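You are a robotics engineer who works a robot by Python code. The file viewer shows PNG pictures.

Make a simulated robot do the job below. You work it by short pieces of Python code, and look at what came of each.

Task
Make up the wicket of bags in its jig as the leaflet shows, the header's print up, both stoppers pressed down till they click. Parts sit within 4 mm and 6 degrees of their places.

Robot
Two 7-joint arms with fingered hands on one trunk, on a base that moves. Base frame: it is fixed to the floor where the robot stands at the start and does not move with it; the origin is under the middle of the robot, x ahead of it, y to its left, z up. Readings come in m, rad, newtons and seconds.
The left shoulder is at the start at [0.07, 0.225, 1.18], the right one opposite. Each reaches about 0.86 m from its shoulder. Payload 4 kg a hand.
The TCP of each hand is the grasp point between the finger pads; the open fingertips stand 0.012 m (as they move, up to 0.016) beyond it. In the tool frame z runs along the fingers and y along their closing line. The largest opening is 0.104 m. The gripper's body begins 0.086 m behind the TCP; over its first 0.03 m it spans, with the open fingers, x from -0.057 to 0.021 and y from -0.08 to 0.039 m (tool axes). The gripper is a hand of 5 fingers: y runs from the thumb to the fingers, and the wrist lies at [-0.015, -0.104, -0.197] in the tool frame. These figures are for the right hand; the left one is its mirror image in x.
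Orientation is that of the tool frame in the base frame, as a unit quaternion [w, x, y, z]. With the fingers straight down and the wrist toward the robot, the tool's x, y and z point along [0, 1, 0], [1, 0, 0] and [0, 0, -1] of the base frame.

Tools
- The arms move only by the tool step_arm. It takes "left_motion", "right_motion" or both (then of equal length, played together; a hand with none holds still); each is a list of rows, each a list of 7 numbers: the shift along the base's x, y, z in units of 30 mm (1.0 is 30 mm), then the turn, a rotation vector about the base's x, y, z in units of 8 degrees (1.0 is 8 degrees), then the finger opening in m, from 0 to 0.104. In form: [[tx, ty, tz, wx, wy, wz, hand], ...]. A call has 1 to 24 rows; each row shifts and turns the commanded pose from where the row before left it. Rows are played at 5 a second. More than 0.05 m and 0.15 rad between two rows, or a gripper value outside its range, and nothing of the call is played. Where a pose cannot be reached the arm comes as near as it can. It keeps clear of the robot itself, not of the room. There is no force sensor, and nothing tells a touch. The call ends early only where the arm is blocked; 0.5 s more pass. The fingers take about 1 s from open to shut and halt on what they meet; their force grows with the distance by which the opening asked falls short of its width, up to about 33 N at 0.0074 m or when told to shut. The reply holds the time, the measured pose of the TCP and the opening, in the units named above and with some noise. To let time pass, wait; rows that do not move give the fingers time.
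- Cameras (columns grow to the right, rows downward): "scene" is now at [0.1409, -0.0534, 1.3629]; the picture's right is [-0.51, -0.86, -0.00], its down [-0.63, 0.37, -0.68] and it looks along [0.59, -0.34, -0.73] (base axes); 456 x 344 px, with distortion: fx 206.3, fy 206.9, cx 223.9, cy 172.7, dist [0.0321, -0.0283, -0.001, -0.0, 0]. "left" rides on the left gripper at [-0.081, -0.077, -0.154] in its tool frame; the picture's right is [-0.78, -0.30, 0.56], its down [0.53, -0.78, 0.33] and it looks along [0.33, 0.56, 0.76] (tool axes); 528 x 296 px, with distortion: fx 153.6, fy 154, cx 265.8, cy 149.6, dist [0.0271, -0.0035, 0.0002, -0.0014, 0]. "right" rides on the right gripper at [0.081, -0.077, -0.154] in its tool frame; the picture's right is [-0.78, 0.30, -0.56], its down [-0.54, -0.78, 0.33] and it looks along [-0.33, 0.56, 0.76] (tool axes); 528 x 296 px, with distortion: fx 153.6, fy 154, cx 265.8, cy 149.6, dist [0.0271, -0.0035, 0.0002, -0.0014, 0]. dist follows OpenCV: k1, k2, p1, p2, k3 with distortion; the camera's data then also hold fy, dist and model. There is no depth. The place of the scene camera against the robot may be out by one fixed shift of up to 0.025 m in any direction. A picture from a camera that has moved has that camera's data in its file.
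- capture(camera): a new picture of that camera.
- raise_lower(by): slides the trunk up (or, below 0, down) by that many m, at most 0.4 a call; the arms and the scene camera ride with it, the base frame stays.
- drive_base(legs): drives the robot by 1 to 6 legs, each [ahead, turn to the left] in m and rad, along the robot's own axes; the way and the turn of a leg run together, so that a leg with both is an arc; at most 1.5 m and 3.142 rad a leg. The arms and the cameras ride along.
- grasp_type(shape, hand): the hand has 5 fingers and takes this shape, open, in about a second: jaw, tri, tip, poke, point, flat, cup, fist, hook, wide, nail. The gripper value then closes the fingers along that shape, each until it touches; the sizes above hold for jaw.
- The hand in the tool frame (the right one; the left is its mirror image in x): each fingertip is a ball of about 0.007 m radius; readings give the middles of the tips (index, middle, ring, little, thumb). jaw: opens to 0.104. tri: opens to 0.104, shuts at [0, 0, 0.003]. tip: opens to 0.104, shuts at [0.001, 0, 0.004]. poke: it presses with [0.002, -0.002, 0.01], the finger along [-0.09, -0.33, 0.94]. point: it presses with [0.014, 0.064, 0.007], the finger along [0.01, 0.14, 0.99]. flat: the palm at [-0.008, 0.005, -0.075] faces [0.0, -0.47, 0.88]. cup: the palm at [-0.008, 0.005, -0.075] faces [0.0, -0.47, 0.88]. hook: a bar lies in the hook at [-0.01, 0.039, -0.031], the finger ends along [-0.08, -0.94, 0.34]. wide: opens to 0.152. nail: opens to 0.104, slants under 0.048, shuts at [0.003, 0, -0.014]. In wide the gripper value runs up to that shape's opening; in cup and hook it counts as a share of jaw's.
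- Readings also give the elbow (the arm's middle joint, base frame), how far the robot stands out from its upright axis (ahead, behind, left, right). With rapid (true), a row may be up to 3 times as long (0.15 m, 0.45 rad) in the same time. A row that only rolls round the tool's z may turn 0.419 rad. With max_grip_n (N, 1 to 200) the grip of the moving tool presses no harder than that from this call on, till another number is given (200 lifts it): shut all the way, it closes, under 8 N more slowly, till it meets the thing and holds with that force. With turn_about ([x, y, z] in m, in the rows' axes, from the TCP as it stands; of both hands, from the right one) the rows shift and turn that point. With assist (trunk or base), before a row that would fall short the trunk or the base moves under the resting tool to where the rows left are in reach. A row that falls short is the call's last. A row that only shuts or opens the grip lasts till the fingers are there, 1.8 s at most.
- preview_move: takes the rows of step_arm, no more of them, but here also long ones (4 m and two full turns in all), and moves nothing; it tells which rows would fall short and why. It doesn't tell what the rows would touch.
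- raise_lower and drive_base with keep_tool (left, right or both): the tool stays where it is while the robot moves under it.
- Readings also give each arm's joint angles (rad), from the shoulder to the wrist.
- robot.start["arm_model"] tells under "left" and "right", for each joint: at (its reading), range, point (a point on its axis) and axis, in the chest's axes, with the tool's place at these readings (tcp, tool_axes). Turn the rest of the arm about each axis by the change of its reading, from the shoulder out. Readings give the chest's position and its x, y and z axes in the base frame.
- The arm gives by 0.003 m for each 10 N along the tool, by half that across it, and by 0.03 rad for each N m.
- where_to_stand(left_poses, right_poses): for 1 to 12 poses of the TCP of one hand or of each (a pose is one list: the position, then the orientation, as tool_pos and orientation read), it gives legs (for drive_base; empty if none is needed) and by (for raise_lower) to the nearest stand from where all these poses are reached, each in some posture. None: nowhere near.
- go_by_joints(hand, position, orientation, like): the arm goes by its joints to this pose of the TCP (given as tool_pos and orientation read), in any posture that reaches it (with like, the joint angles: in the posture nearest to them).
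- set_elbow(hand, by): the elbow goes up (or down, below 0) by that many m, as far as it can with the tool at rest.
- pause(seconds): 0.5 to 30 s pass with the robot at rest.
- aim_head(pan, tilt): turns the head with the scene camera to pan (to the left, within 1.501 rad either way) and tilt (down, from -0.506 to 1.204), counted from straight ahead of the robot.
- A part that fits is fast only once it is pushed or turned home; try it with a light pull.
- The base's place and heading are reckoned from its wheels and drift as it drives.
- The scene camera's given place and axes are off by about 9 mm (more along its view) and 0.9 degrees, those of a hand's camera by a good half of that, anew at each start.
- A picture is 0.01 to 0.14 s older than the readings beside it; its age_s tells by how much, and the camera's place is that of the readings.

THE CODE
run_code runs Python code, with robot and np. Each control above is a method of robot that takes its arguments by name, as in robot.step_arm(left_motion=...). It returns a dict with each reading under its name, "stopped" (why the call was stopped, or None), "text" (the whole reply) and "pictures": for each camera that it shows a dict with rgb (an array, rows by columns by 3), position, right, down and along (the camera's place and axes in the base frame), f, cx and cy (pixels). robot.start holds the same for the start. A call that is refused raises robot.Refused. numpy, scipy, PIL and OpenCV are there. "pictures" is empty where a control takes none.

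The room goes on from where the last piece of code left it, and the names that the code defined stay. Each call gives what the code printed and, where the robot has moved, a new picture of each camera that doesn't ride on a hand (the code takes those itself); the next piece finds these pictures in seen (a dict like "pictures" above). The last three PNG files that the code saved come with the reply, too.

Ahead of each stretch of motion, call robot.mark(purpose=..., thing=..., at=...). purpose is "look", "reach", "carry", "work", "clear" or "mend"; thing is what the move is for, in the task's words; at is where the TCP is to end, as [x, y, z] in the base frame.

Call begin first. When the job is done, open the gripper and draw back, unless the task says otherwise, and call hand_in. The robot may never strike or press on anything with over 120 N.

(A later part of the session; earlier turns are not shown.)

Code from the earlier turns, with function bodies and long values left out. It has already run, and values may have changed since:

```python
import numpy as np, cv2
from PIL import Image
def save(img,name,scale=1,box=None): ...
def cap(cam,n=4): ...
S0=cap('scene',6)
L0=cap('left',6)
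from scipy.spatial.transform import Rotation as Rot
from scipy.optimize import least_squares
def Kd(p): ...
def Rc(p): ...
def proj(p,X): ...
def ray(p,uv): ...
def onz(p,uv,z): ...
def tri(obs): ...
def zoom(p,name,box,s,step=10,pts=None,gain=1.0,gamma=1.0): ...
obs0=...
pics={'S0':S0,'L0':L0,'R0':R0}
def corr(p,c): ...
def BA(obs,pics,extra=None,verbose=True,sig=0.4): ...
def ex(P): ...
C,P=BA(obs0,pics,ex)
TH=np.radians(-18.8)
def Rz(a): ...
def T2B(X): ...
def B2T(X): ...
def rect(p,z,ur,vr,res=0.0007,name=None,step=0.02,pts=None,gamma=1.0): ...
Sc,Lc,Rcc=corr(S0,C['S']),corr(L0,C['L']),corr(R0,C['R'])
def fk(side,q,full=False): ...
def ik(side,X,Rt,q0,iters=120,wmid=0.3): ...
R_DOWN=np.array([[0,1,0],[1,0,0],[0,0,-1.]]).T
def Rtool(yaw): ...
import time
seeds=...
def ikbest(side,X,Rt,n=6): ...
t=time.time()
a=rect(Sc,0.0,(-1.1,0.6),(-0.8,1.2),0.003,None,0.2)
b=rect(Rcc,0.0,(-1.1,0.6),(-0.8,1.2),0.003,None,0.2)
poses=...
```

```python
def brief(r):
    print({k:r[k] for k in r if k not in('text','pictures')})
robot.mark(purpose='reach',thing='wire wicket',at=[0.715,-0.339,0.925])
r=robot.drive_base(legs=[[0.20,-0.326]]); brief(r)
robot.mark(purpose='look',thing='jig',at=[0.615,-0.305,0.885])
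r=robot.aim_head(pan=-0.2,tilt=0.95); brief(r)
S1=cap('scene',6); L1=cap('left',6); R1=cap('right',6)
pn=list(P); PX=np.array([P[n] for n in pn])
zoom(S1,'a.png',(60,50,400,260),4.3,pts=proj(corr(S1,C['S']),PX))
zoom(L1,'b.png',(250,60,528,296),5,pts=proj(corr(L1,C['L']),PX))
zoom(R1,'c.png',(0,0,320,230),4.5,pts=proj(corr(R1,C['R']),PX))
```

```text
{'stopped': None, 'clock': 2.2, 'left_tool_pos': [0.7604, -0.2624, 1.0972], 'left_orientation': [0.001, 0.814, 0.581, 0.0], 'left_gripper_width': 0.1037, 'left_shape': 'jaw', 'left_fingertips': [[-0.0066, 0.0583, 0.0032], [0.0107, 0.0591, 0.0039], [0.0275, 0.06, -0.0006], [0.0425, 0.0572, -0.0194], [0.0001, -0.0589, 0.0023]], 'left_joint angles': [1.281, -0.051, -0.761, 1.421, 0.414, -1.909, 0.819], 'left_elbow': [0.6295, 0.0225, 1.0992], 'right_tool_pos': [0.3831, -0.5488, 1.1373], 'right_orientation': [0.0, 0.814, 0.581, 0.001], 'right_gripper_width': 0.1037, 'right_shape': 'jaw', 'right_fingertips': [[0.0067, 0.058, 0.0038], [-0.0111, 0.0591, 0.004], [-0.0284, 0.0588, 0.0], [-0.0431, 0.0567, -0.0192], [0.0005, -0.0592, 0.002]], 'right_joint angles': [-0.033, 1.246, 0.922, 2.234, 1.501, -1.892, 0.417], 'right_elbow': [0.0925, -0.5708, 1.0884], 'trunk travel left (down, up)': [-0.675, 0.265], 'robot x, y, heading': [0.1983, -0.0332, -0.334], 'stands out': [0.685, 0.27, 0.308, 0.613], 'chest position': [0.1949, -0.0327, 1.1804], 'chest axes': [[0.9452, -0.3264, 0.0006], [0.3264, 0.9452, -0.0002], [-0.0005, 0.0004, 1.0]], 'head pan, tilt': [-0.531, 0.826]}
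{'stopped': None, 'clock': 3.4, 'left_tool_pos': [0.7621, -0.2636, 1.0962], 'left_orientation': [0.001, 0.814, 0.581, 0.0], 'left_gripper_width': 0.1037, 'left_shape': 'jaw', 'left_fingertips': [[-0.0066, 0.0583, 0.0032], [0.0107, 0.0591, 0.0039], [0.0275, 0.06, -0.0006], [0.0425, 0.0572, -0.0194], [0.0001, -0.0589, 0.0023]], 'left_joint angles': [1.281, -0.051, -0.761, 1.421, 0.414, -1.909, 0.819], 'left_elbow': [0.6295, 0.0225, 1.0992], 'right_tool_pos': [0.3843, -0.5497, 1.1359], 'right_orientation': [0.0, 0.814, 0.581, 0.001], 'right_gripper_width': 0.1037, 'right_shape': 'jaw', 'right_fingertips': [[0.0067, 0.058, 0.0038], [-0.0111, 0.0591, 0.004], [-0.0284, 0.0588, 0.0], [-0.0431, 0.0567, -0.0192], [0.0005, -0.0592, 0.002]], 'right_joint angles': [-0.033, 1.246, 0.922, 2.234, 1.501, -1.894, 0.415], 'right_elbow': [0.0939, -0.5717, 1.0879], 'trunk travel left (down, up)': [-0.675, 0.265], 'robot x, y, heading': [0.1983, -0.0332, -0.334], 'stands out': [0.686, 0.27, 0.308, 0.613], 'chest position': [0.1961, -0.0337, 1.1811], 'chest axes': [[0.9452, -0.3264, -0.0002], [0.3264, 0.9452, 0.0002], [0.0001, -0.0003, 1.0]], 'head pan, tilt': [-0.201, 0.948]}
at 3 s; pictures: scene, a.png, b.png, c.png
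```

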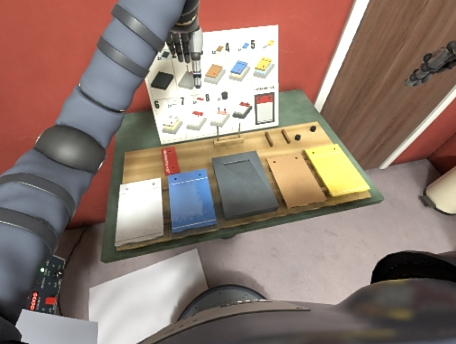

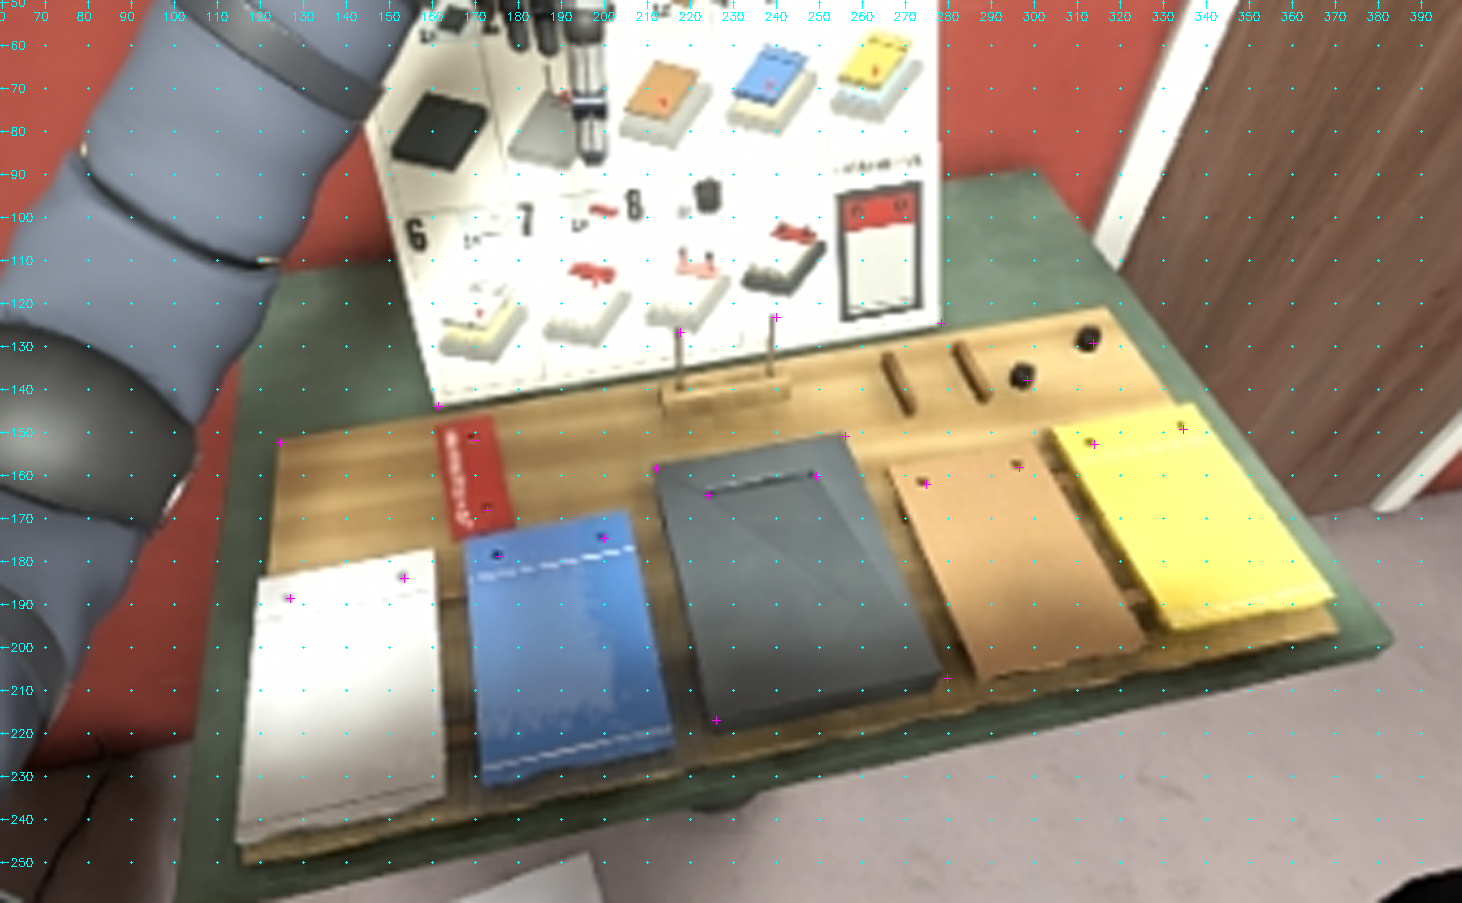

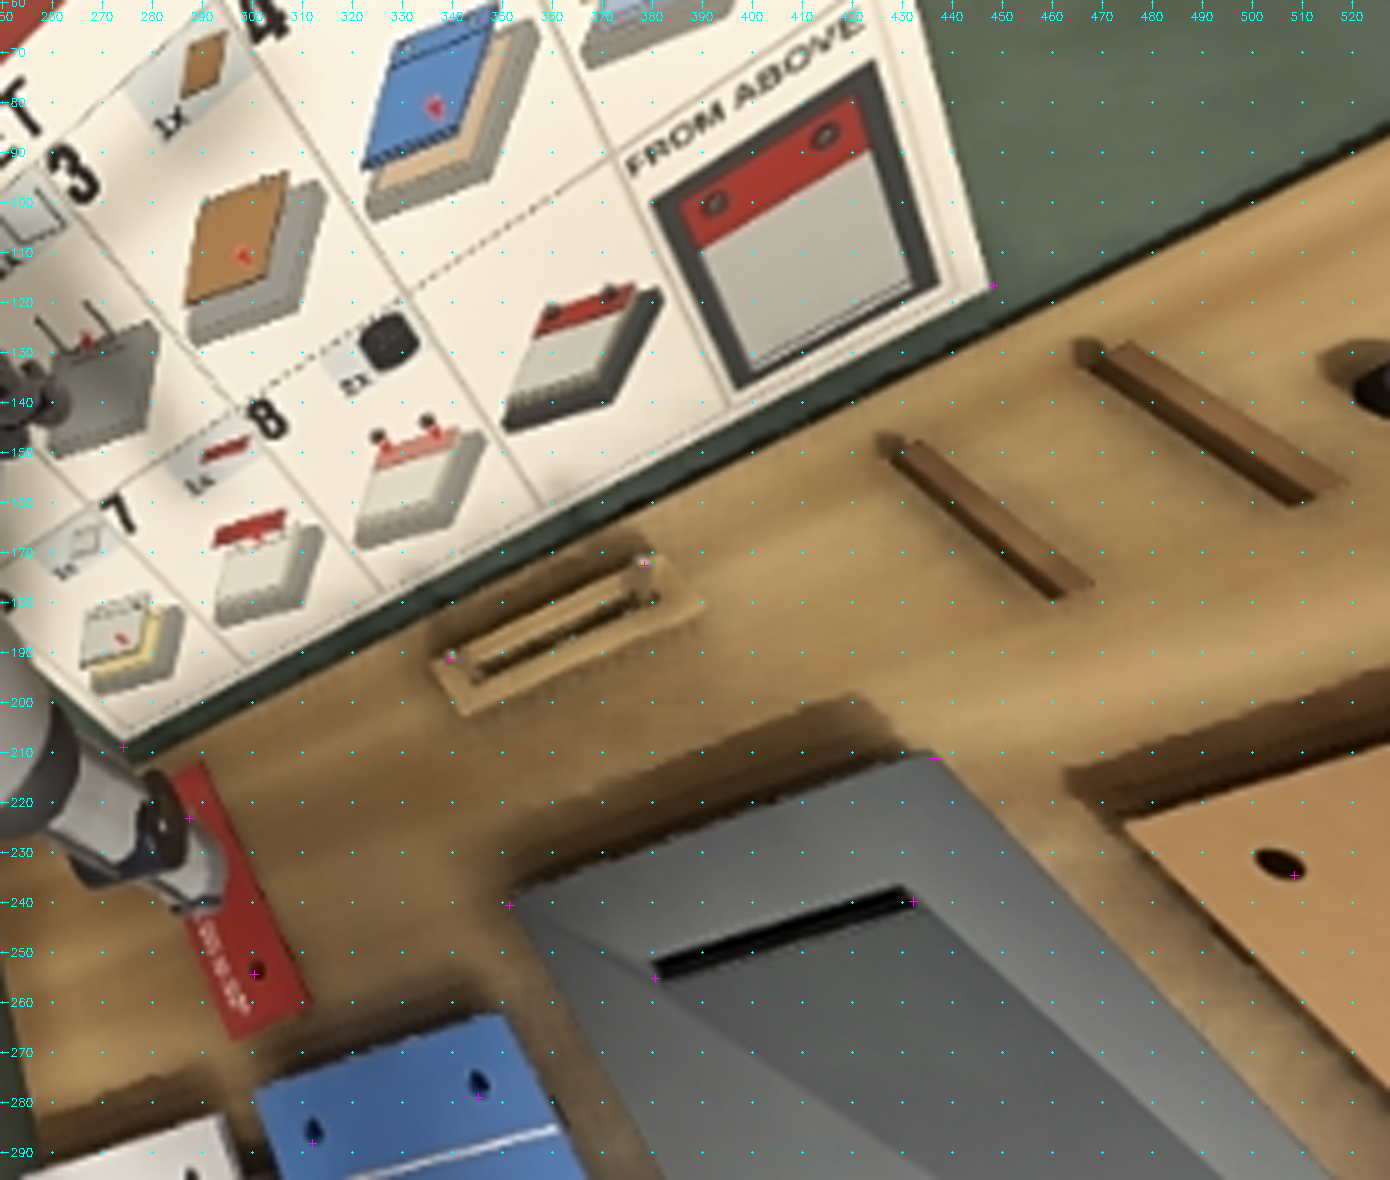

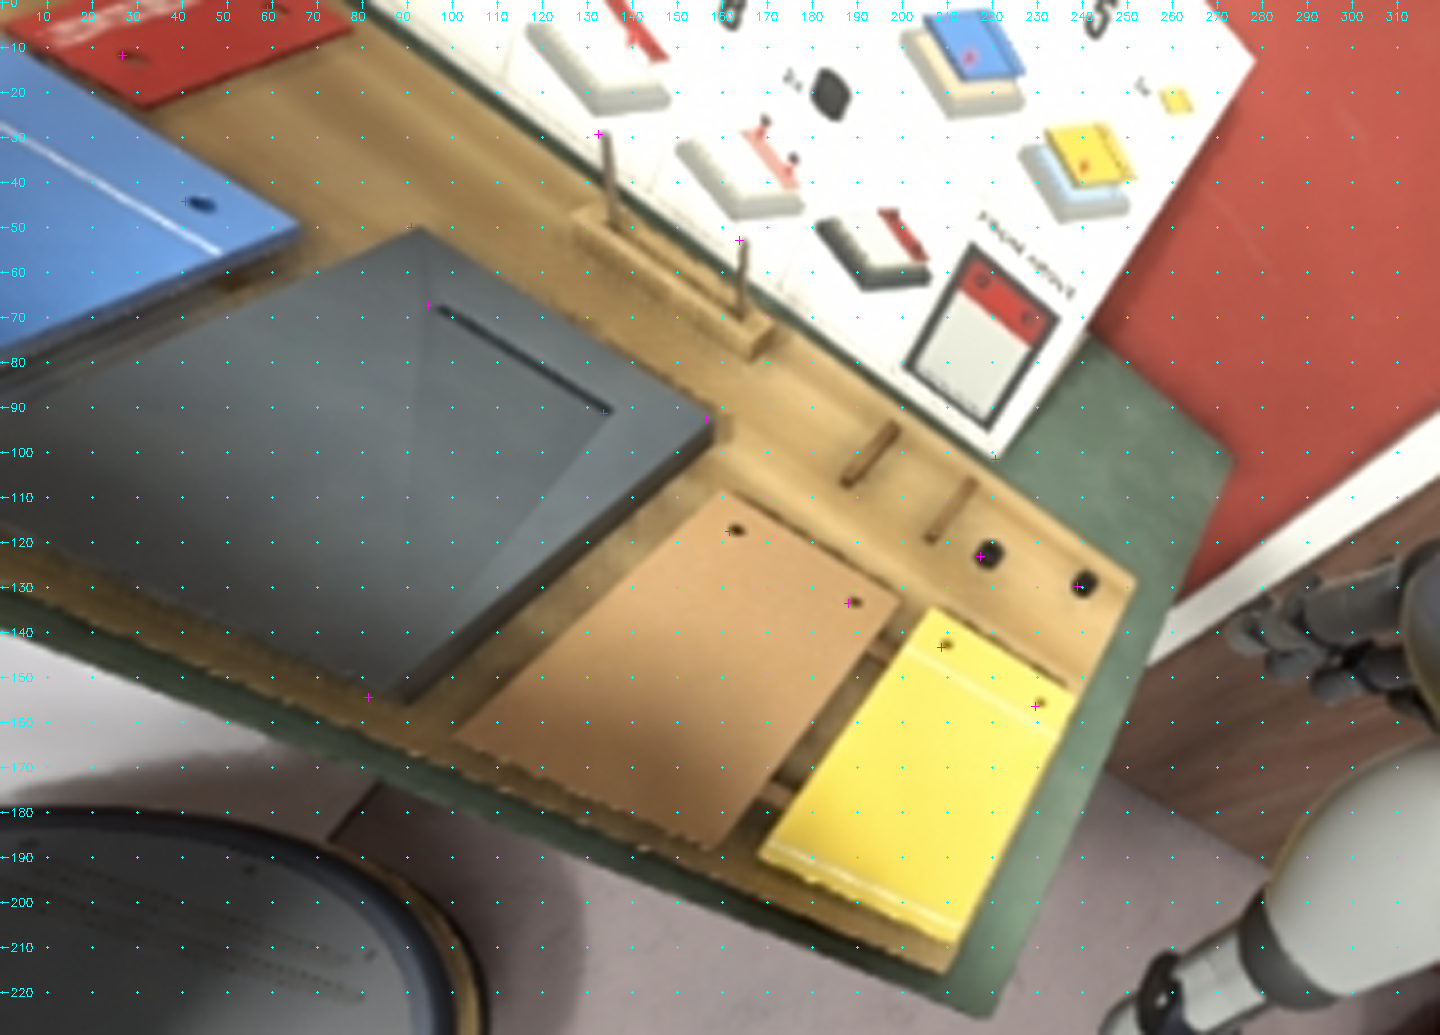

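```python
from scipy.ndimage import map_coordinates
pics.update(S1=S1,L1=L1,R1=R1)
# parameters: name -> [value, prior mean, prior sigma]
PR={}
def addp(n,v,s,m=None):
    v=np.atleast_1d(np.array(v,float)); PR[n]=[v.copy(),v.copy() if m is None else np.array(m,float),np.broadcast_to(np.array(s,float),v.shape).copy()]
addp('cL',C['L'],[.003]*3+[.005]*3,np.zeros(6)); addp('cR',C['R'],[.003]*3+[.005]*3,np.zeros(6))
addp('cS0',C['S'],[.013]*3+[.01]*3,np.zeros(6)); addp('cS',C['S'],[.013]*3+[.01]*3,np.zeros(6))
addp('base0',[0,0,0],[.004,.004,.008])
# rectangles: pose = u,v (middle of the hole line), z top, yaw
addp('jig',[0,0,0.885,0],[.01,.01,.01,.03]); addp('jigD',[0.031,-0.161,0.0685],.005); addp('slotD',[0.0377,0.003],.002)
addp('packD',[0.017,-0.150,0.0535,0.0342],.003)
addp('blue',[-0.0172,0.1462,0.8816,0],[.01,.01,.01,.03]); addp('white',[-0.0212,0.2752,0.8816,0],[.01,.01,.01,.03])
addp('yellow',[-0.013,-0.2715,0.8816,0],[.01,.01,.01,.03]); addp('card',[-0.017,-0.1466,0.877,0],[.01,.01,.01,.03])
addp('hdr',[0.0715,0.190,0.862,np.radians(-86.5)],[.01,.01,.01,.03]); addp('hdrD',[0.017,-0.024,0.0535,0.0342],.003)
addp('board',[0,0,0.860,0],[1e-5,1e-5,.01,.03]); addp('boardD',[0.138,-0.175,0.335,-0.335],.02)
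def V(): return {k:v[0] for k,v in PR.items()}
def loc(pose,xy,dz=0):
    xy=np.atleast_2d(np.array(xy,float)); 
    Rm=Rz(pose[3]) if len(pose)==4 else Rz(pose[3])@Rot.from_rotvec([pose[4],pose[5],0]).as_matrix()
    return np.c_[xy,np.full(len(xy),dz)]@Rm.T+pose[:3]
def dims(v,o):
    o=o.split('@')[0]
    if o=='jig': d=v['jigD']; return d[0],d[1],d[2],-d[2]
    if o=='board': return tuple(v['boardD'])
    d=v['hdrD' if o=='hdr' else 'packD']; return d[0],d[1],d[2],-d[2]
def edge3(v,o,e):
    if o.startswith('slot'):
        f,n,l,r=v['slotD'][1],-v['slotD'][1],v['slotD'][0],-v['slotD'][0]; pose=v['jig']
    else: f,n,l,r=dims(v,o); pose=v[o]
    return loc(pose,{'F':[(f,l),(f,r)],'N':[(n,r),(n,l)],'L':[(n,l),(f,l)],'R':[(f,r),(n,r)]}[e])
def pt3(v,n):
    if n in v: return v[n]
    o,h=n.split('.'); s=v['packD'][3]
    return loc(v[o],[(0,s if h=='L' else -s)])[0]
def camT(v,k):
    p=pics[k]; q=corr(p,v['cS0'] if k=='S0' else v['c'+k[0]]+(v['j'+k] if 'j'+k in v else 0))
    M=Rz(TH).T; pos=B2T(q['position'])
    if k[1:]=='0':
        b=v['base0']; M=Rz(b[2])@M; pos=Rz(b[2])@pos+[b[0],b[1],0]
    q['position']=pos
    for a in ('right','down','along'): q[a]=M@q[a]
    return q
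def prof(img,c,n,t,rng_,w=1.0):
    s=np.arange(-rng_,rng_+.01,0.25); out=0
    for a in (-w,0,w):
        xy=c+a*t+s[:,None]*n
        out=out+np.stack([map_coordinates(img[...,ch],[xy[:,1],xy[:,0]],order=1,mode='nearest') for ch in range(3)],1)
    return s,out/3
def find_edge(q,A,B,search=2.5,lo=0.08,hi=0.92,minc=22,gap=4,maxn=14):
    img=q['rgb'].astype(np.float32); H,W=img.shape[:2]
    ts=np.linspace(lo,hi,200); X=A+ts[:,None]*(B-A)
    uv=proj(q,X); ok=(((X-q['position'])@q['along'])>0.02)&(uv[:,0]>4)&(uv[:,0]<W-5)&(uv[:,1]>4)&(uv[:,1]<H-5)
    if ok.sum()<3: return []
    ts=ts[ok]; uv=uv[ok]; Lpx=np.linalg.norm(np.diff(uv,axis=0),axis=1).sum()
    n=int(np.clip(Lpx/gap,1,maxn)); out=[]
    for t in np.linspace(ts[0],ts[-1],n+2)[1:-1] if n<3 else np.linspace(ts[0],ts[-1],n):
        c,c2=proj(q,[A+t*(B-A),A+(t+.01)*(B-A)]); tg=(c2-c)/np.linalg.norm(c2-c); nr=np.array([tg[1],-tg[0]])
        s,pf=prof(img,c,nr,tg,search+1.5,1.2)
        g=np.linalg.norm(pf[6:]-pf[:-6],axis=1); sg=s[3:-3]
        m=np.abs(sg)<=search; i=np.argmax(g*m)
        if g[i]<minc or abs(sg[i])>=search-0.01: continue
        w=np.clip(g-0.6*g[i],0,None)*(np.abs(sg-sg[i])<=1.25)
        out.append(c+nr*(w@sg/w.sum()))
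    return out
def blob(q,uv,r):
    img=q['rgb'].astype(np.float32); c=np.array(uv,float)
    for it in range(4):
        g=np.arange(-r-1.5,r+1.51,0.25); X,Y=np.meshgrid(g,g); R_=np.hypot(X,Y)
        pa=np.stack([map_coordinates(img[...,ch],[Y+c[1],X+c[0]],order=1,mode='nearest') for ch in range(3)],-1)
        bg=np.median(pa[(R_>r)&(R_<r+1.5)],0); d=np.linalg.norm(pa-bg,axis=-1)*(R_<=r)
        w=np.clip(d-0.25*d.max(),0,0.4*d.max()); c=c+np.array([(w*X).sum(),(w*Y).sum()])/w.sum()
    return c
EO={}; PO={}
def solve(free=None,keys=None,verbose=True):
    names=[n for n in PR if free is None or n in free]; v=V(); v={k:a.copy() for k,a in v.items()}
    idx=np.cumsum([0]+[len(PR[n][0]) for n in names])
    ks=[k for k in pics if (k in EO or k in PO) and (keys is None or k in keys)]
    rays={}
    for k in ks:
        p=pics[k]; K,d=Kd(p)
        for oe,pts in EO.get(k,{}).items():
            if len(pts): rays[k,oe]=np.c_[cv2.undistortPointsIter(np.array(pts,float).reshape(-1,1,2),K,d,None,None,(3,50,1e-9)).reshape(-1,2),np.ones(len(pts))]
    def res(x,rep=False):
        for i,n in enumerate(names): v[n]=x[idx[i]:idx[i+1]]
        r=[]
        for k in ks:
            q=camT(v,k); Rm=Rc(q); line=[]
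            for oe,pts in EO.get(k,{}).items():
                if not len(pts): continue
                AB=(edge3(v,*oe)-q['position'])@Rm; l=np.cross(AB[0],AB[1]); l/=np.hypot(l[0],l[1])
                e=rays[k,oe]@l*q['f']; r.append(e/(0.25*np.sqrt(max(1,len(e)/3)))); line.append('%s%s:%.1f/%.1f'%(oe[0],oe[1],np.median(e),np.std(e)))
            for n,(uv,sg) in PO.get(k,{}).items():
                e=proj(q,pt3(v,n))[0]-uv; r.append(e/sg); line.append('%s:(%.1f,%.1f)'%(n,*e))
            if rep: print(k,' '.join(line))
        for n in names: r.append((v[n]-PR[n][1])/PR[n][2])
        if 'extra' in globals(): r.append(extra(v))
        return np.concatenate(r)
    x0=np.concatenate([PR[n][0] for n in names])
    s=least_squares(res,x0,loss='soft_l1',x_scale=0.002,max_nfev=40)
    res(s.x,verbose)
    try: sd=np.sqrt(np.diag(np.linalg.inv(s.jac.T@s.jac)))
    except: sd=0*s.x
    for i,n in enumerate(names):
        PR[n][0]=s.x[idx[i]:idx[i+1]].copy()
        if verbose and n[0]!='j' or n.startswith('jig'): print(n,np.round(PR[n][0]*1000,1),'+-',np.round(sd[idx[i]:idx[i+1]]*1000,1))
    print('cost',round(s.cost,1),'n',len(s.fun))
def extra(v): return np.array([(v['blue'][2]-v['white'][2])/.0002,(v['blue'][2]-v['yellow'][2])/.0002,(v['tL'][2]-v['tR'][2])/.0003,(np.linalg.norm(v['tL']-v['tR'])-2*v['packD'][3])/.0004])
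def silh(v,q,o,e,tol=0.0):
    A,B=edge3(v,o,e); d=B-A; nout=np.array([-d[1],d[0],0]); nout/=np.linalg.norm(nout)
    c=q['position']-A; return (c@nout)/c[2]<=tol
for n in ('tL','tR','lfL','lfR','s1','s2'): addp(n,B2T(P[n]),.01)
mp={'bL':'blue.L','bR':'blue.R','wL':'white.L','wR':'white.R','yL':'yellow.L','yR':'yellow.R','cL':'card.L','cR':'card.R','hF':'hdr.L','hN':'hdr.R'}
for k in obs0:
    PO[k]={}
    for n,uv in obs0[k].items():
        if n in mp: PO[k][mp[n]]=(blob(pics[k],uv,2.5),0.35)
        elif n in PR: PO[k][n]=(np.array(uv),0.6)
f=lambda X,Y,s,x0,y0:np.array([X/s+x0-.5,Y/s+y0-.5])
man={'S1':(4.3,60,50,{'white.L':(288,598),'white.R':(402,576),'blue.L':(497,554),'blue.R':(602,536),'card.L':(922,482),'card.R':(1017,464),'yellow.L':(1090,441),'yellow.R':(1181,426),'hdr.L':(473,437),'hdr.R':(487,507),'s1':(1022,376),'s2':(1088,338),'tL':(679,329),'tR':(772,315),'lfL':(436,407),'lfR':(939,322)}),
'L1':(5,250,60,{'blue.L':(313,1133),'blue.R':(478,1085),'card.L':(1280,864),'hdr.R':(258,971),'tL':(451,656),'tR':(643,562),'lfL':(127,739),'lfR':(990,288)}),
'R1':(4.5,0,0,{'blue.R':(202,204),'card.L':(737,529),'card.R':(854,602),'yellow.L':(946,645),'yellow.R':(1040,703),'s1':(989,554),'s2':(1084,583),'tL':(605,134),'tR':(744,241),'lfR':(998,460)})}
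for k,(s,x0,y0,d) in man.items():
    PO[k]={}
    for n,(X,Y) in d.items():
        uv=f(X,Y,s,x0,y0)
        PO[k][n]=(blob(pics[k],uv,{'S1':2.5,'L1':4 if n!='card.L' else 7,'R1':3.5}[k]),0.35 if k=='S1' else 0.5) if '.' in n else (uv,0.6)
for k in ('L0','R0','L1','R1'): addp('j'+k,np.zeros(6),[.0003]*3+[.0015]*3)
solve()
```

```text
S0 blue.L:(-0.3,-0.3) blue.R:(-0.4,-0.1) card.L:(-0.0,-0.0) card.R:(0.0,0.0) yellow.L:(0.0,0.1) yellow.R:(0.1,0.1) white.L:(0.9,2.3) s1:(-0.1,0.1) s2:(-0.1,-0.0) tL:(-0.0,-1.0) tR:(0.2,0.0) lfL:(-0.1,-0.2) lfR:(-0.0,-0.2)
L0 blue.L:(0.1,0.0) blue.R:(0.3,-0.1) white.L:(-0.1,-0.1) white.R:(-0.2,-0.2) hdr.L:(-0.4,-0.0) hdr.R:(0.3,0.2) tL:(0.4,0.4) tR:(-0.2,0.4) lfL:(-0.0,0.2)
R0 blue.L:(-0.3,-0.0) blue.R:(-0.0,0.0) white.L:(-0.1,0.1) white.R:(-0.2,0.1) card.L:(-0.1,-0.1) card.R:(0.0,-0.0) yellow.L:(-0.2,-0.4) yellow.R:(0.1,-0.1) s1:(0.4,-0.1) s2:(0.3,-0.3) tL:(0.1,-0.3) tR:(-0.0,0.0) lfL:(0.0,0.5) lfR:(-0.6,0.2) hdr.L:(1.1,2.5) hdr.R:(0.7,-0.3)
S1 white.L:(0.3,-0.3) white.R:(-0.2,0.1) blue.L:(-0.1,0.1) blue.R:(0.2,-0.1) card.L:(0.1,-0.0) card.R:(-0.1,0.1) yellow.L:(0.1,-0.1) yellow.R:(-0.1,0.0) hdr.L:(-0.1,0.1) hdr.R:(-0.2,0.2) s1:(0.2,0.0) s2:(0.2,0.2) tL:(-0.3,0.1) tR:(0.3,-0.2) lfL:(-0.0,-0.4) lfR:(0.0,0.0)
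L1 blue.L:(-0.1,-0.1) blue.R:(0.0,0.0) card.L:(0.1,-0.2) hdr.R:(-0.2,0.4) tL:(-0.0,-0.2) tR:(0.1,0.0) lfL:(-0.1,0.2) lfR:(0.0,-0.3)
R1 blue.R:(-0.1,0.0) card.L:(-0.2,0.0) card.R:(-0.1,-0.1) yellow.L:(0.0,0.1) yellow.R:(0.2,0.1) s1:(-0.2,0.1) s2:(-0.1,0.1) tL:(0.1,0.0) tR:(0.3,-0.4) lfR:(-0.2,-0.0)
cL [ 1.5 -1.2 -1.7 -4.8 -2.3  1.9] +- [2.4 2.3 2.2 4.8 4.4 3.8]
cR [-2.  -0.9 -0.3 -3.1 -1.3 -8.6] +- [2.7 2.5 2.3 4.2 3.6 4.5]
cS0 [ -7.4  15.6 -16.9   2.8   1.6   5.7] +- [5.7 6.2 4.3 7.9 6.8 4.8]
cS [ -3.7  12.4 -18.   -2.4  -0.7  10.9] +- [4.4 4.9 3.5 7.2 5.8 4.3]
base0 [ 2.6 -1.1 -0.7] +- [1.6 1.4 3.3]
jig [ -0.  -0. 885.  -0.] +- [10. 10. 10. 30.]
jigD [  31.  -161.    68.5] +- [5. 5. 5.]
slotD [37.7  3. ] +- [2. 2.]
packD [  17.  -150.    53.5   34.4] +- [3.  3.  3.  0.3]
blue [-16.3 144.6 880.8   1.7] +- [2.3 2.5 2.6 9.7]
white [-19.9 273.6 880.8   1.8] +- [ 2.7  3.2  2.7 12.9]
yellow [-1.030e+01 -2.723e+02  8.808e+02 -8.000e-01] +- [ 2.4  2.6  2.7 14.9]
card [ -15.7 -147.6  876.6    3.3] +- [ 2.2  2.1  2.7 13.6]
hdr [   69.9   188.3   866.  -1478.9] +- [ 2.7  2.8  3.1 16.3]
hdrD [ 17.  -24.   53.5  34.2] +- [3. 3. 3. 3.]
board [  0.   0. 860.   0.] +- [ 0.  0. 10. 30.]
boardD [ 138. -175.  335. -335.] +- [20. 20. 20. 20.]
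tL [105.3  33.5 937.1] +- [2.4 2.2 2.5]
tR [105.8 -35.3 937.1] +- [2.4 2.1 2.5]
lfL [154.9 218.  852.7] +- [3.4 3.1 3.7]
lfR [ 156.4 -195.1  855.1] +- [2.9 2.6 3.4]
s1 [  71.5 -227.6  867.9] +- [3.8 2.7 4.1]
s2 [  97.8 -294.5  868.7] +- [4.2 3.2 4.4]
cost 36.1 n 262
at 3 s; pictures: none, as the robot has not moved
```

```python
from scipy.spatial.transform import Slerp
ST={'r':r}
def q2R(q): return Rot.from_quat([q[1],q[2],q[3],q[0]]).as_matrix()
def meas(side,r=None):
    r=r or ST['r']; return B2T(r[side+'_tool_pos']),Rz(TH).T@q2R(r[side+'_orientation'])
CMD={s:[*meas(s),0.104] for s in('left','right')}
def yawof(Rm):
    e=Rot.from_matrix(Rm@R_DOWN.T).as_euler('ZYX',degrees=True); return np.round(e,2)
def path(side,wps,n=None,vmax=0.04,wmax=0.13,ease=True):
    """wps: list of (pos,R or None,grip or None); smooth curve through them, in table frame"""
    p,Rm,g=CMD[side]; Ps=[p];Rs=[Rm];Gs=[g]
    for w in wps:
        Ps.append(Ps[-1] if w[0] is None else np.array(w[0],float)); Rs.append(Rs[-1] if w[1] is None else w[1]); Gs.append(Gs[-1] if w[2] is None else w[2])
    d=[max(np.linalg.norm(Ps[i+1]-Ps[i])/vmax,Rot.from_matrix(Rs[i+1]@Rs[i].T).magnitude()/wmax,0.05) for i in range(len(wps))]
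    s=np.r_[0,np.cumsum(d)]
    if n is None: n=int(np.ceil(s[-1]+(1 if ease and s[-1]>1.5 else 0)))
    w=np.ones(n)
    if ease and n>=3: w[0]=w[-1]=0.5
    t=np.minimum(np.cumsum(w)/w.sum()*s[-1],s[-1])
    from scipy.interpolate import PchipInterpolator
    Pp=PchipInterpolator(s,np.array(Ps))(t) if len(Ps)>2 else np.array([Ps[0]+(Ps[1]-Ps[0])*x/s[-1] for x in t])
    return list(zip(Pp,Slerp(s,Rot.from_matrix(np.array(Rs)))(t).as_matrix(),np.interp(t,s,Gs)))
def rows_of(side,seq):
    p,Rm,g=CMD[side]; rows=[]
    for p2,R2,g2 in seq:
        rows.append([*(Rz(TH)@(p2-p)/0.03),*(Rz(TH)@Rot.from_matrix(R2@Rm.T).as_rotvec()/np.radians(8)),float(g2)]); p,Rm=p2,R2
    return [[float(x) for x in r_] for r_ in rows]
def report(r=None):
    r=r or ST['r']
    print('t',r['clock'],'stopped',r['stopped'],'chest z',r['chest position'][2])
    for s in('left','right'):
        p,Rm=meas(s,r); print(' ',s,np.round(p*1000,1),yawof(Rm),'err',np.round((p-CMD[s][0])*1000,1),np.round(np.degrees(Rot.from_matrix(Rm@CMD[s][1].T).as_rotvec()),2),'w',r[s+'_gripper_width'],'q',r[s+'_joint angles'])
def play(left=None,right=None,preview=False,**kw):
    seqs={s:list(q) for s,q in(('left',left),('right',right)) if q}
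    n=max(len(q) for q in seqs.values())
    for q in seqs.values(): q+= [q[-1]]*(n-len(q))
    args={s+'_motion':rows_of(s,q) for s,q in seqs.items()}
    if preview: print(robot.preview_move(**args)['text']); return
    r=robot.step_arm(**args,**kw); ST['r']=r
    for s,q in seqs.items(): CMD[s]=[np.array(q[-1][0]),np.array(q[-1][1]),q[-1][2]]
    report(r); return r
def mark(purpose,thing,X): robot.mark(purpose=purpose,thing=thing,at=[round(float(a),4) for a in T2B(X)])
ps=[robot.capture(camera='left')['pictures']['left'] for _ in range(3)]
print([p['position'] for p in ps]); report()
sl=path('left',[((0.1055,0,0.985),Rtool(-90),0.092)]); 
CMD['right'][2]=0.152
sr=path('right',[((-0.10,-0.20,1.02),Rtool(90),0.104)],n=len(sl))
CMD['right'][2]=0.104
sr=[(a,b,0.104) for a,b,c in sr]
print(len(sl)); play(sl,sr,preview=True)
```

```text
[array([ 0.6608, -0.3156,  1.2518]), array([ 0.6608, -0.3156,  1.2518]), array([ 0.6608, -0.3156,  1.2518])]
t 3.4 stopped None chest z 1.1811
  left [ 126.4   86.5 1096.2] [-0.16 -0.09 -0.07] err [0. 0. 0.] [0. 0. 0.] w 0.1037 q [1.281, -0.051, -0.761, 1.421, 0.414, -1.909, 0.819]
  right [-139.1 -306.1 1135.9] [-0.16 -0.07  0.09] err [0. 0. 0.] [0. 0. 0.] w 0.1037 q [-0.033, 1.246, 0.922, 2.234, 1.501, -1.894, 0.415]
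14
every row is in reach
left fingertips at the last pose, as now bent (base frame): [[0.689, -0.391, 0.982], [0.705, -0.398, 0.981], [0.72, -0.404, 0.985], [0.735, -0.406, 1.004], [0.732, -0.283, 0.983]]
right fingertips at the last pose, as now bent (base frame): [[0.469, -0.404, 1.018], [0.485, -0.409, 1.017], [0.501, -0.414, 1.021], [0.515, -0.421, 1.04], [0.437, -0.517, 1.019]]
at 3 s; pictures: scene
```

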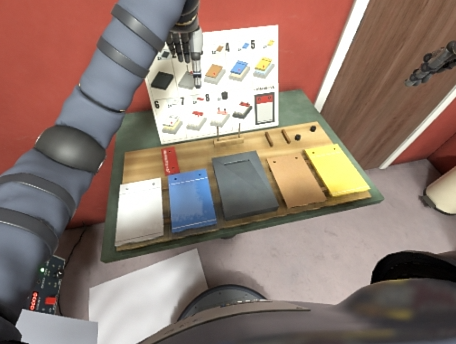

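```python
mark('reach','wire wicket',(0.1055,0,0.985))
r=robot.grasp_type(shape='tip',hand='left'); print(r['left_fingertips'],r['left_gripper_width'])
r=robot.grasp_type(shape='wide',hand='right'); print(r['right_fingertips'],r['right_gripper_width'])
CMD['right'][2]=0.152
sr=path('right',[((-0.10,-0.20,1.02),Rtool(90),0.114)],n=len(sl))
r=play(sl,sr); print(r['left_fingertips'],r['right_fingertips'])
def shot(k,n=5):
    pics[k]=cap({'L':'left','R':'right','S':'scene'}[k[0]],n); pics[k]['rd']=ST['r']
    if k[0]!='S': addp('j'+k,np.zeros(6),[.0003]*3+[.0015]*3)
    return pics[k]
def modelpts(v,objs=('blue','white','yellow','card','hdr','jig')):
    X=[]
    for o in objs:
        X+=[edge3(v,o,e)[0] for e in 'FNLR']
        if o!='jig': X+=[pt3(v,o+'.L'),pt3(v,o+'.R')]
    X+=[edge3(v,'slot',e)[0] for e in 'FNLR']
    X+=[v[n] for n in('tL','tR','lfL','lfR','s1','s2')]
    return np.array(X)
def tipsT(side,r=None):
    r=r or ST['r']; p,Rm=meas(side,r); return np.array(r[side+'_fingertips'])@Rm.T+p
def show(k,name,box=(0,0,528,296),s=2.7,X=None,step=20,**kw):
    v=V(); q=camT(v,k)
    if X is None: X=np.r_[modelpts(v),tipsT('left',pics[k].get('rd')),tipsT('right',pics[k].get('rd'))]
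    X=np.array(X).reshape(-1,3)
    X=X[(X-q['position'])@q['along']>0.02]
    zoom(q,name,box,s,step,proj(q,X) if len(X) else None,**kw)
shot('L2');shot('R2');shot('S2')
show('L2','a.png'); show('R2','b.png'); show('S2','c.png',(100,40,400,260),4.5)
```

```text
[[-0.0008, 0.0576, 0.004], [0.009, -0.0049, -0.0454], [0.0265, -0.0072, -0.052], [0.0369, -0.0094, -0.0566], [0.0001, -0.0589, 0.0023]] 0.1034
[[0.0059, 0.0821, -0.0138], [-0.0109, 0.0812, -0.0118], [-0.0284, 0.0795, -0.014], [-0.0452, 0.0749, -0.0357], [-0.0011, -0.0823, -0.0145]] 0.149
t 8.6 stopped None chest z 1.1816
  left [103.6  -1.  984.9] [-9.007e+01  1.300e-01  9.000e-02] err [-1.9 -1.  -0.1] [ 0.13 -0.09 -0.07] w 0.0908 q [1.288, -0.047, -0.967, 0.969, 1.384, -1.388, -0.71]
  right [ -99.6 -198.5 1020.7] [8.991e+01 2.000e-02 1.100e-01] err [0.4 1.5 0.7] [-0.02  0.11 -0.09] w 0.1136 q [0.515, 1.272, -0.215, 1.965, 2.007, -1.621, -0.967]
[[-0.0005, 0.0527, 0.0041], [0.0091, -0.0037, -0.0475], [0.0246, -0.0073, -0.0554], [0.0361, -0.0088, -0.0618], [-0.0005, -0.0542, 0.0023]] [[0.0059, 0.0591, 0.0015], [-0.0115, 0.0616, 0.0018], [-0.0268, 0.0653, -0.0028], [-0.042, 0.0593, -0.0208], [-0.0002, -0.0576, 0.0007]]
at 9 s; pictures: scene, a.png, b.png, c.png
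```

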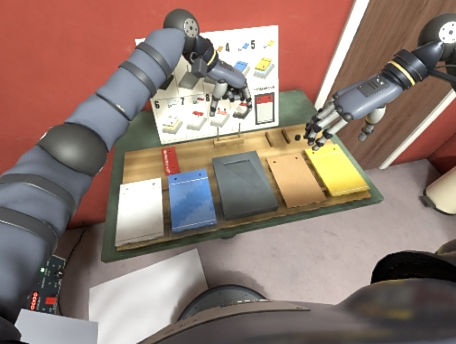

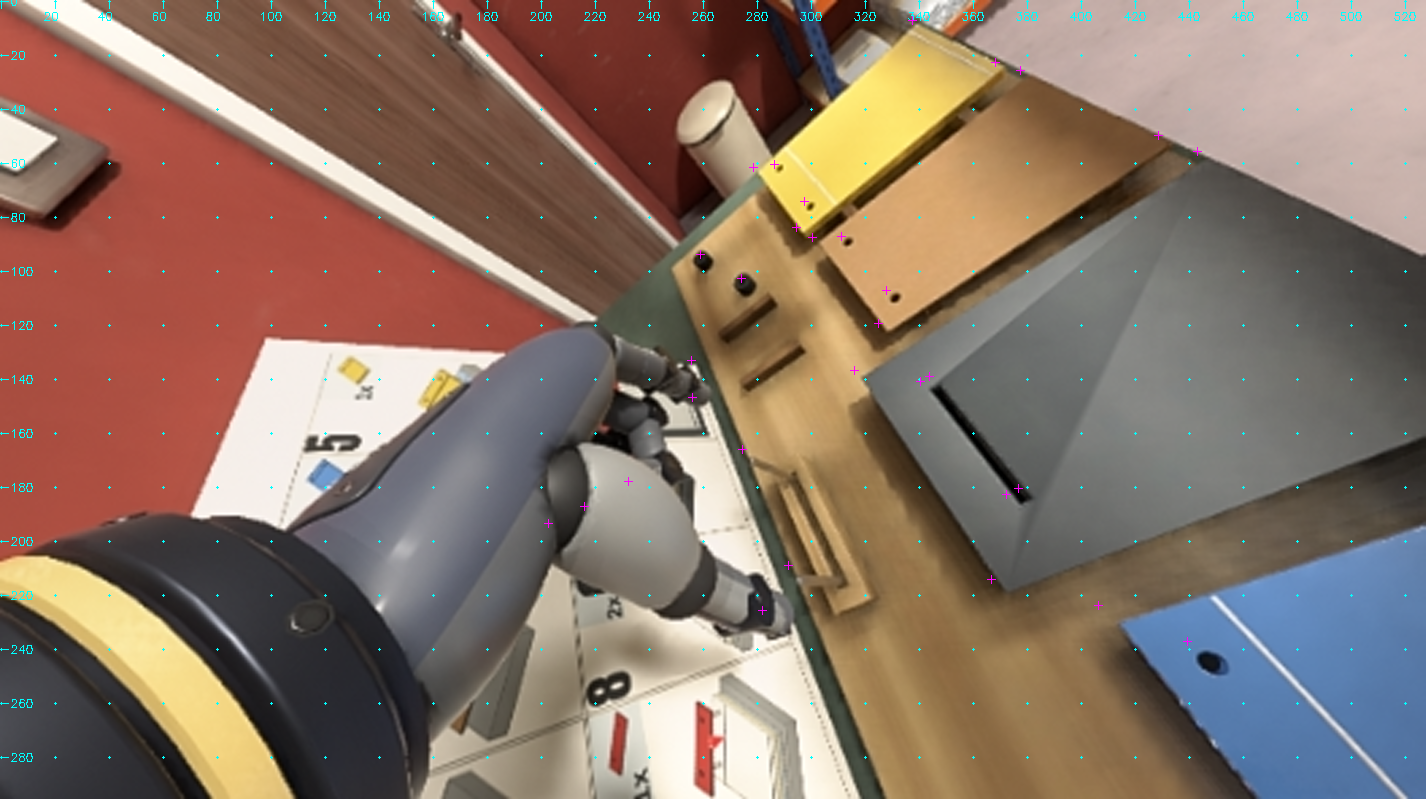

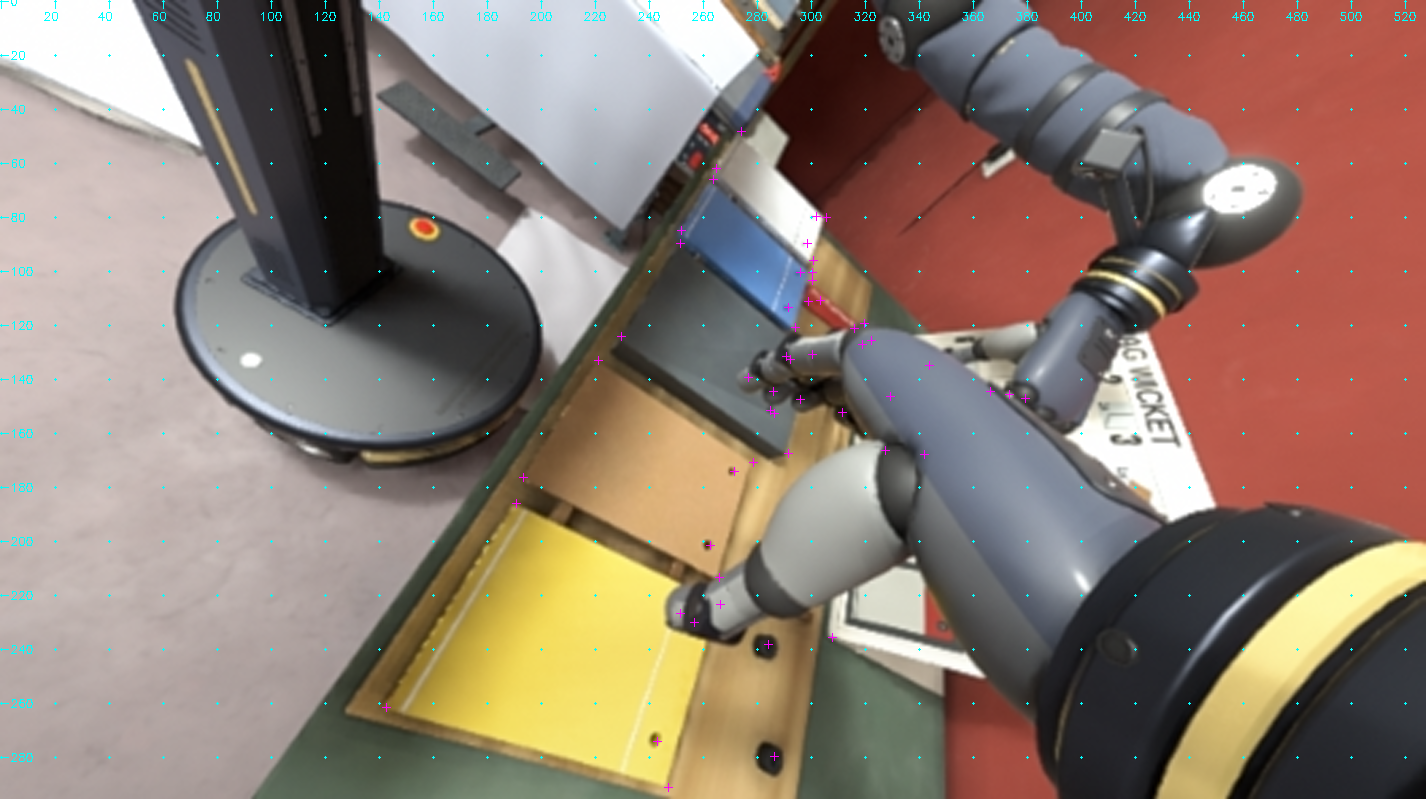

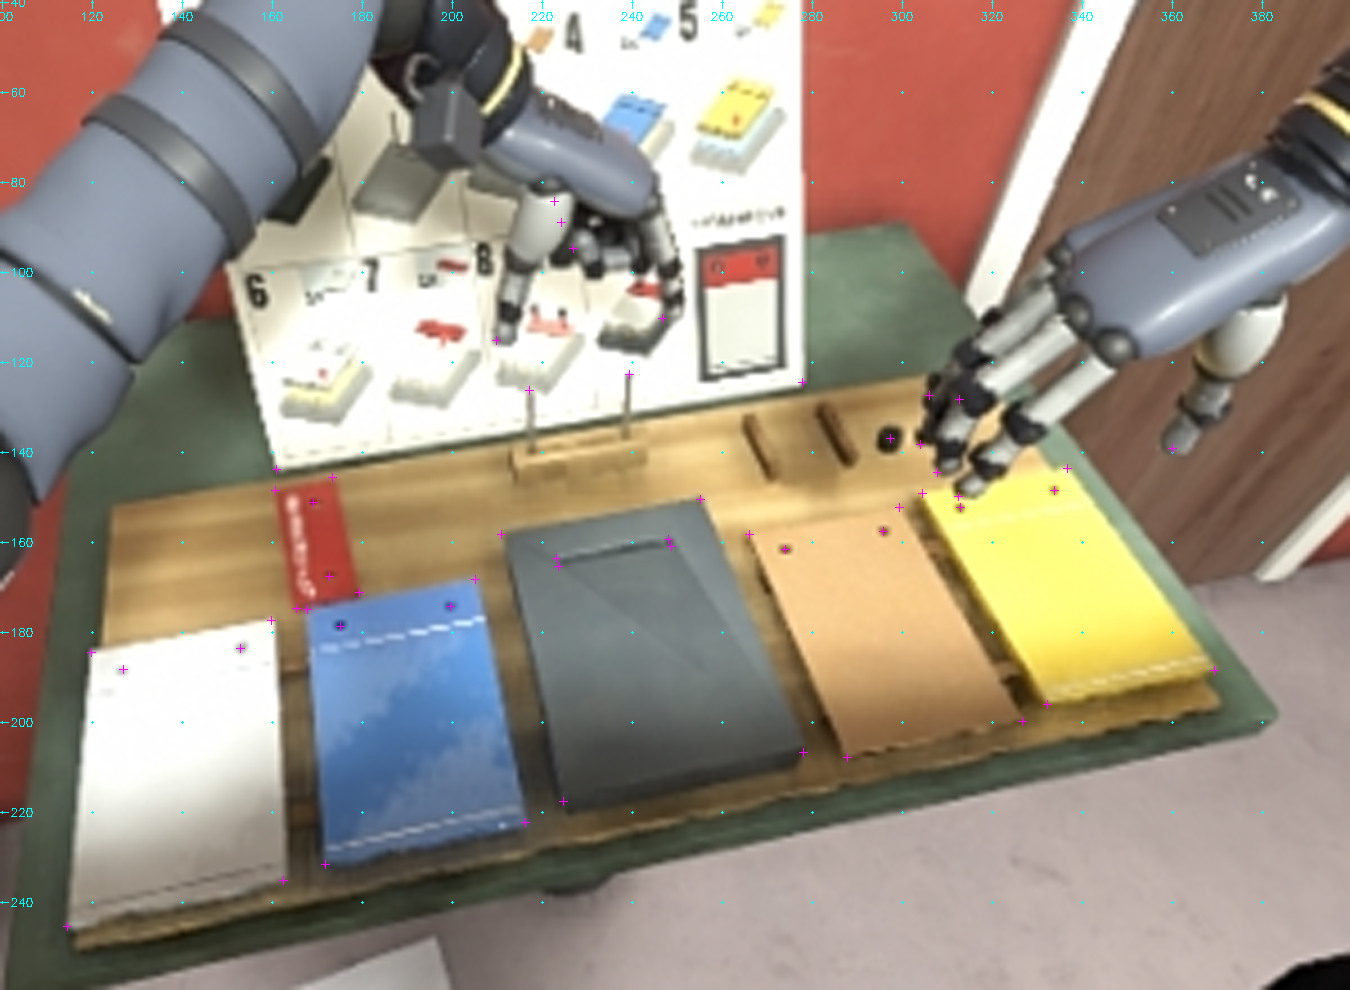

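```python
def addman(k,s,x0,y0,d,rb=3.5,sg=0.5):
    PO.setdefault(k,{})
    for n,val in d.items():
        uv=f(val[0],val[1],s,x0,y0)
        PO[k][n]=(blob(pics[k],uv,val[2] if len(val)>2 else rb),sg) if '.' in n else (uv,0.7)
addman('L2',2.7,0,0,{'blue.R':(1212,662,8),'card.L':(894,297),'card.R':(847,241),'yellow.L':(809,205,2.5),'yellow.R':(778,168,2.2),'s1':(744,284),'s2':(702,260),'tL':(799,579)})
addman('R2',2.7,0,0,{'card.L':(731,471),'card.R':(707,545),'yellow.R':(655,739,4.5),'s1':(765,646),'s2':(768,758),'lfR':(829,638)})
del PO['S0']['white.L'],PO['R0']['hdr.L']
solve()
zoom(camT(V(),'L2'),'a.png',(240,120,400,260),8,10,proj(camT(V(),'L2'),np.r_[modelpts(V()),tipsT('left')]))
show('L2','b.png'); show('R2','c.png')
```

```text
S0 blue.L:(0.0,-0.0) blue.R:(-0.2,0.1) card.L:(-0.0,0.0) card.R:(0.0,0.0) yellow.L:(-0.0,0.0) yellow.R:(0.0,0.0) s1:(-0.1,0.0) s2:(-0.0,-0.0) tL:(0.1,-0.8) tR:(0.3,0.1) lfL:(0.2,-0.0) lfR:(0.0,-0.2)
L0 blue.L:(0.0,-0.0) blue.R:(0.2,-0.1) white.L:(-0.0,0.1) white.R:(-0.2,-0.1) hdr.L:(-0.1,-0.1) hdr.R:(0.2,0.2) tL:(0.4,0.4) tR:(-0.2,0.3) lfL:(-0.0,0.2)
R0 blue.L:(-0.1,-0.1) blue.R:(-0.0,0.0) white.L:(-0.1,0.1) white.R:(-0.0,0.1) card.L:(-0.1,-0.0) card.R:(-0.0,-0.0) yellow.L:(-0.2,-0.4) yellow.R:(0.0,-0.1) s1:(0.4,-0.0) s2:(0.3,-0.0) tL:(0.2,-0.3) tR:(0.0,0.1) lfL:(0.2,0.4) lfR:(-0.6,0.3) hdr.R:(0.9,-0.1)
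S1 white.L:(0.3,-0.2) white.R:(-0.2,0.1) blue.L:(-0.2,0.0) blue.R:(0.1,-0.1) card.L:(0.1,-0.0) card.R:(-0.1,0.1) yellow.L:(0.1,-0.1) yellow.R:(-0.2,0.0) hdr.L:(0.2,0.1) hdr.R:(-0.3,0.3) s1:(0.1,-0.0) s2:(0.2,0.2) tL:(-0.3,0.0) tR:(0.4,-0.3) lfL:(-0.1,-0.5) lfR:(0.1,0.1)
L1 blue.L:(-0.2,-0.0) blue.R:(-0.0,0.2) card.L:(0.1,-0.2) hdr.R:(-0.2,0.1) tL:(0.0,-0.0) tR:(0.1,0.1) lfL:(-0.2,0.4) lfR:(0.0,-0.4)
R1 blue.R:(-0.1,-0.1) card.L:(-0.2,0.0) card.R:(-0.2,-0.1) yellow.L:(-0.1,0.1) yellow.R:(0.1,0.1) s1:(-0.0,0.2) s2:(0.1,0.4) tL:(0.1,-0.0) tR:(0.2,-0.4) lfR:(-0.2,0.1)
L2 blue.R:(-0.1,-0.1) card.L:(-0.1,-0.1) card.R:(-0.0,0.0) yellow.L:(-0.1,-0.1) yellow.R:(-0.1,-0.1) s1:(0.5,0.0) s2:(0.6,0.1) tL:(-0.0,0.1)
R2 card.L:(0.0,0.1) card.R:(-0.0,0.0) yellow.R:(-0.1,0.1) s1:(0.2,-0.1) s2:(0.7,-0.2) lfR:(0.1,-0.3)
cL [-3.  -1.8 -0.1 -4.8 -2.6  1.1] +- [1.8 1.4 1.7 3.3 3.7 2.8]
cR [ -0.3  -1.4  -2.9  -2.9  -1.9 -11.4] +- [1.6 1.9 2.1 3.4 3.2 2.7]
cS0 [ -8.4  14.4 -25.2  -0.3  -1.2   7. ] +- [5.4 5.8 3.4 7.4 6.6 3.6]
cS [ -8.6  14.2 -22.9  -2.4   0.2   9.4] +- [3.8 4.6 2.6 7.  5.5 3.1]
base0 [ 0.6  0.3 -1.2] +- [1.  0.9 3. ]
jig [ -0.  -0. 885.  -0.] +- [10. 10. 10. 30.]
jigD [  31.  -161.    68.5] +- [5. 5. 5.]
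slotD [37.7  3. ] +- [2. 2.]
packD [  17.  -150.    53.5   34.9] +- [3.  3.  3.  0.2]
blue [-15.  150.5 877.    1.1] +- [0.8 0.8 2.2 9. ]
white [-19.1 281.1 877.    5.8] +- [ 1.3  1.2  2.2 11.8]
yellow [-8.100e+00 -2.728e+02  8.770e+02  8.000e-01] +- [ 1.   1.1  2.2 11.9]
card [ -13.9 -146.2  872.7    5.1] +- [ 0.7  0.8  2.2 10. ]
hdr [   73.1   194.6   860.8 -1492.6] +- [ 1.2  1.1  2.6 13.9]
hdrD [ 17.  -24.   53.5  34.2] +- [3. 3. 3. 3.]
board [ -0.   0. 860.  -0.] +- [ 0.  0. 10. 30.]
boardD [ 138. -175.  335. -335.] +- [20. 20. 20. 20.]
tL [108.5  37.7 934.3] +- [1.  0.8 2.3]
tR [109.  -32.1 934.4] +- [1.  0.7 2.3]
lfL [158.3 224.8 849.2] +- [2.4 1.7 3.6]
lfR [ 161.  -194.4  850.6] +- [1.6 1.3 2.8]
s1 [  75.9 -228.1  863. ] +- [1.6 1.3 2.7]
s2 [ 103.  -296.7  862.9] +- [2.  1.5 2.9]
cost 24.1 n 298
Traceback (most recent call last):
  File "code14", line 11, in <module>
    zoom(camT(V(),'L2'),'a.png',(240,120,400,260),8,10,proj(camT(V(),'L2'),np.r_[modelpts(V()),tipsT('left')]))
    ~~~~^^^^^^^^^^^^^^^^^^^^^^^^^^^^^^^^^^^^^^^^^^^^^^^^^^^^^^^^^^^^^^^^^^^^^^^^^^^^^^^^^^^^^^^^^^^^^^^^^^^^^^^
  File "code3", line 43, in zoom
    c=(int(round((u-x0+.5)*s-.5)),int(round((v-y0+.5)*s-.5))); cv2.drawMarker(im,c,(255,0,255),cv2.MARKER_CROSS,9,1)
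                                                               ~~~~~~~~~~~~~~^^^^^^^^^^^^^^^^^^^^^^^^^^^^^^^^^^^^^^^
cv2.error: OpenCV(4.12.0) :-1: error: (-5:Bad argument) in function 'drawMarker'
> Overload resolution failed:
>  - Can't parse 'position'. Sequence item with index 0 has a wrong type
>  - Can't parse 'position'. Sequence item with index 0 has a wrong type
at 9 s; pictures: none, as the robot has not moved
```

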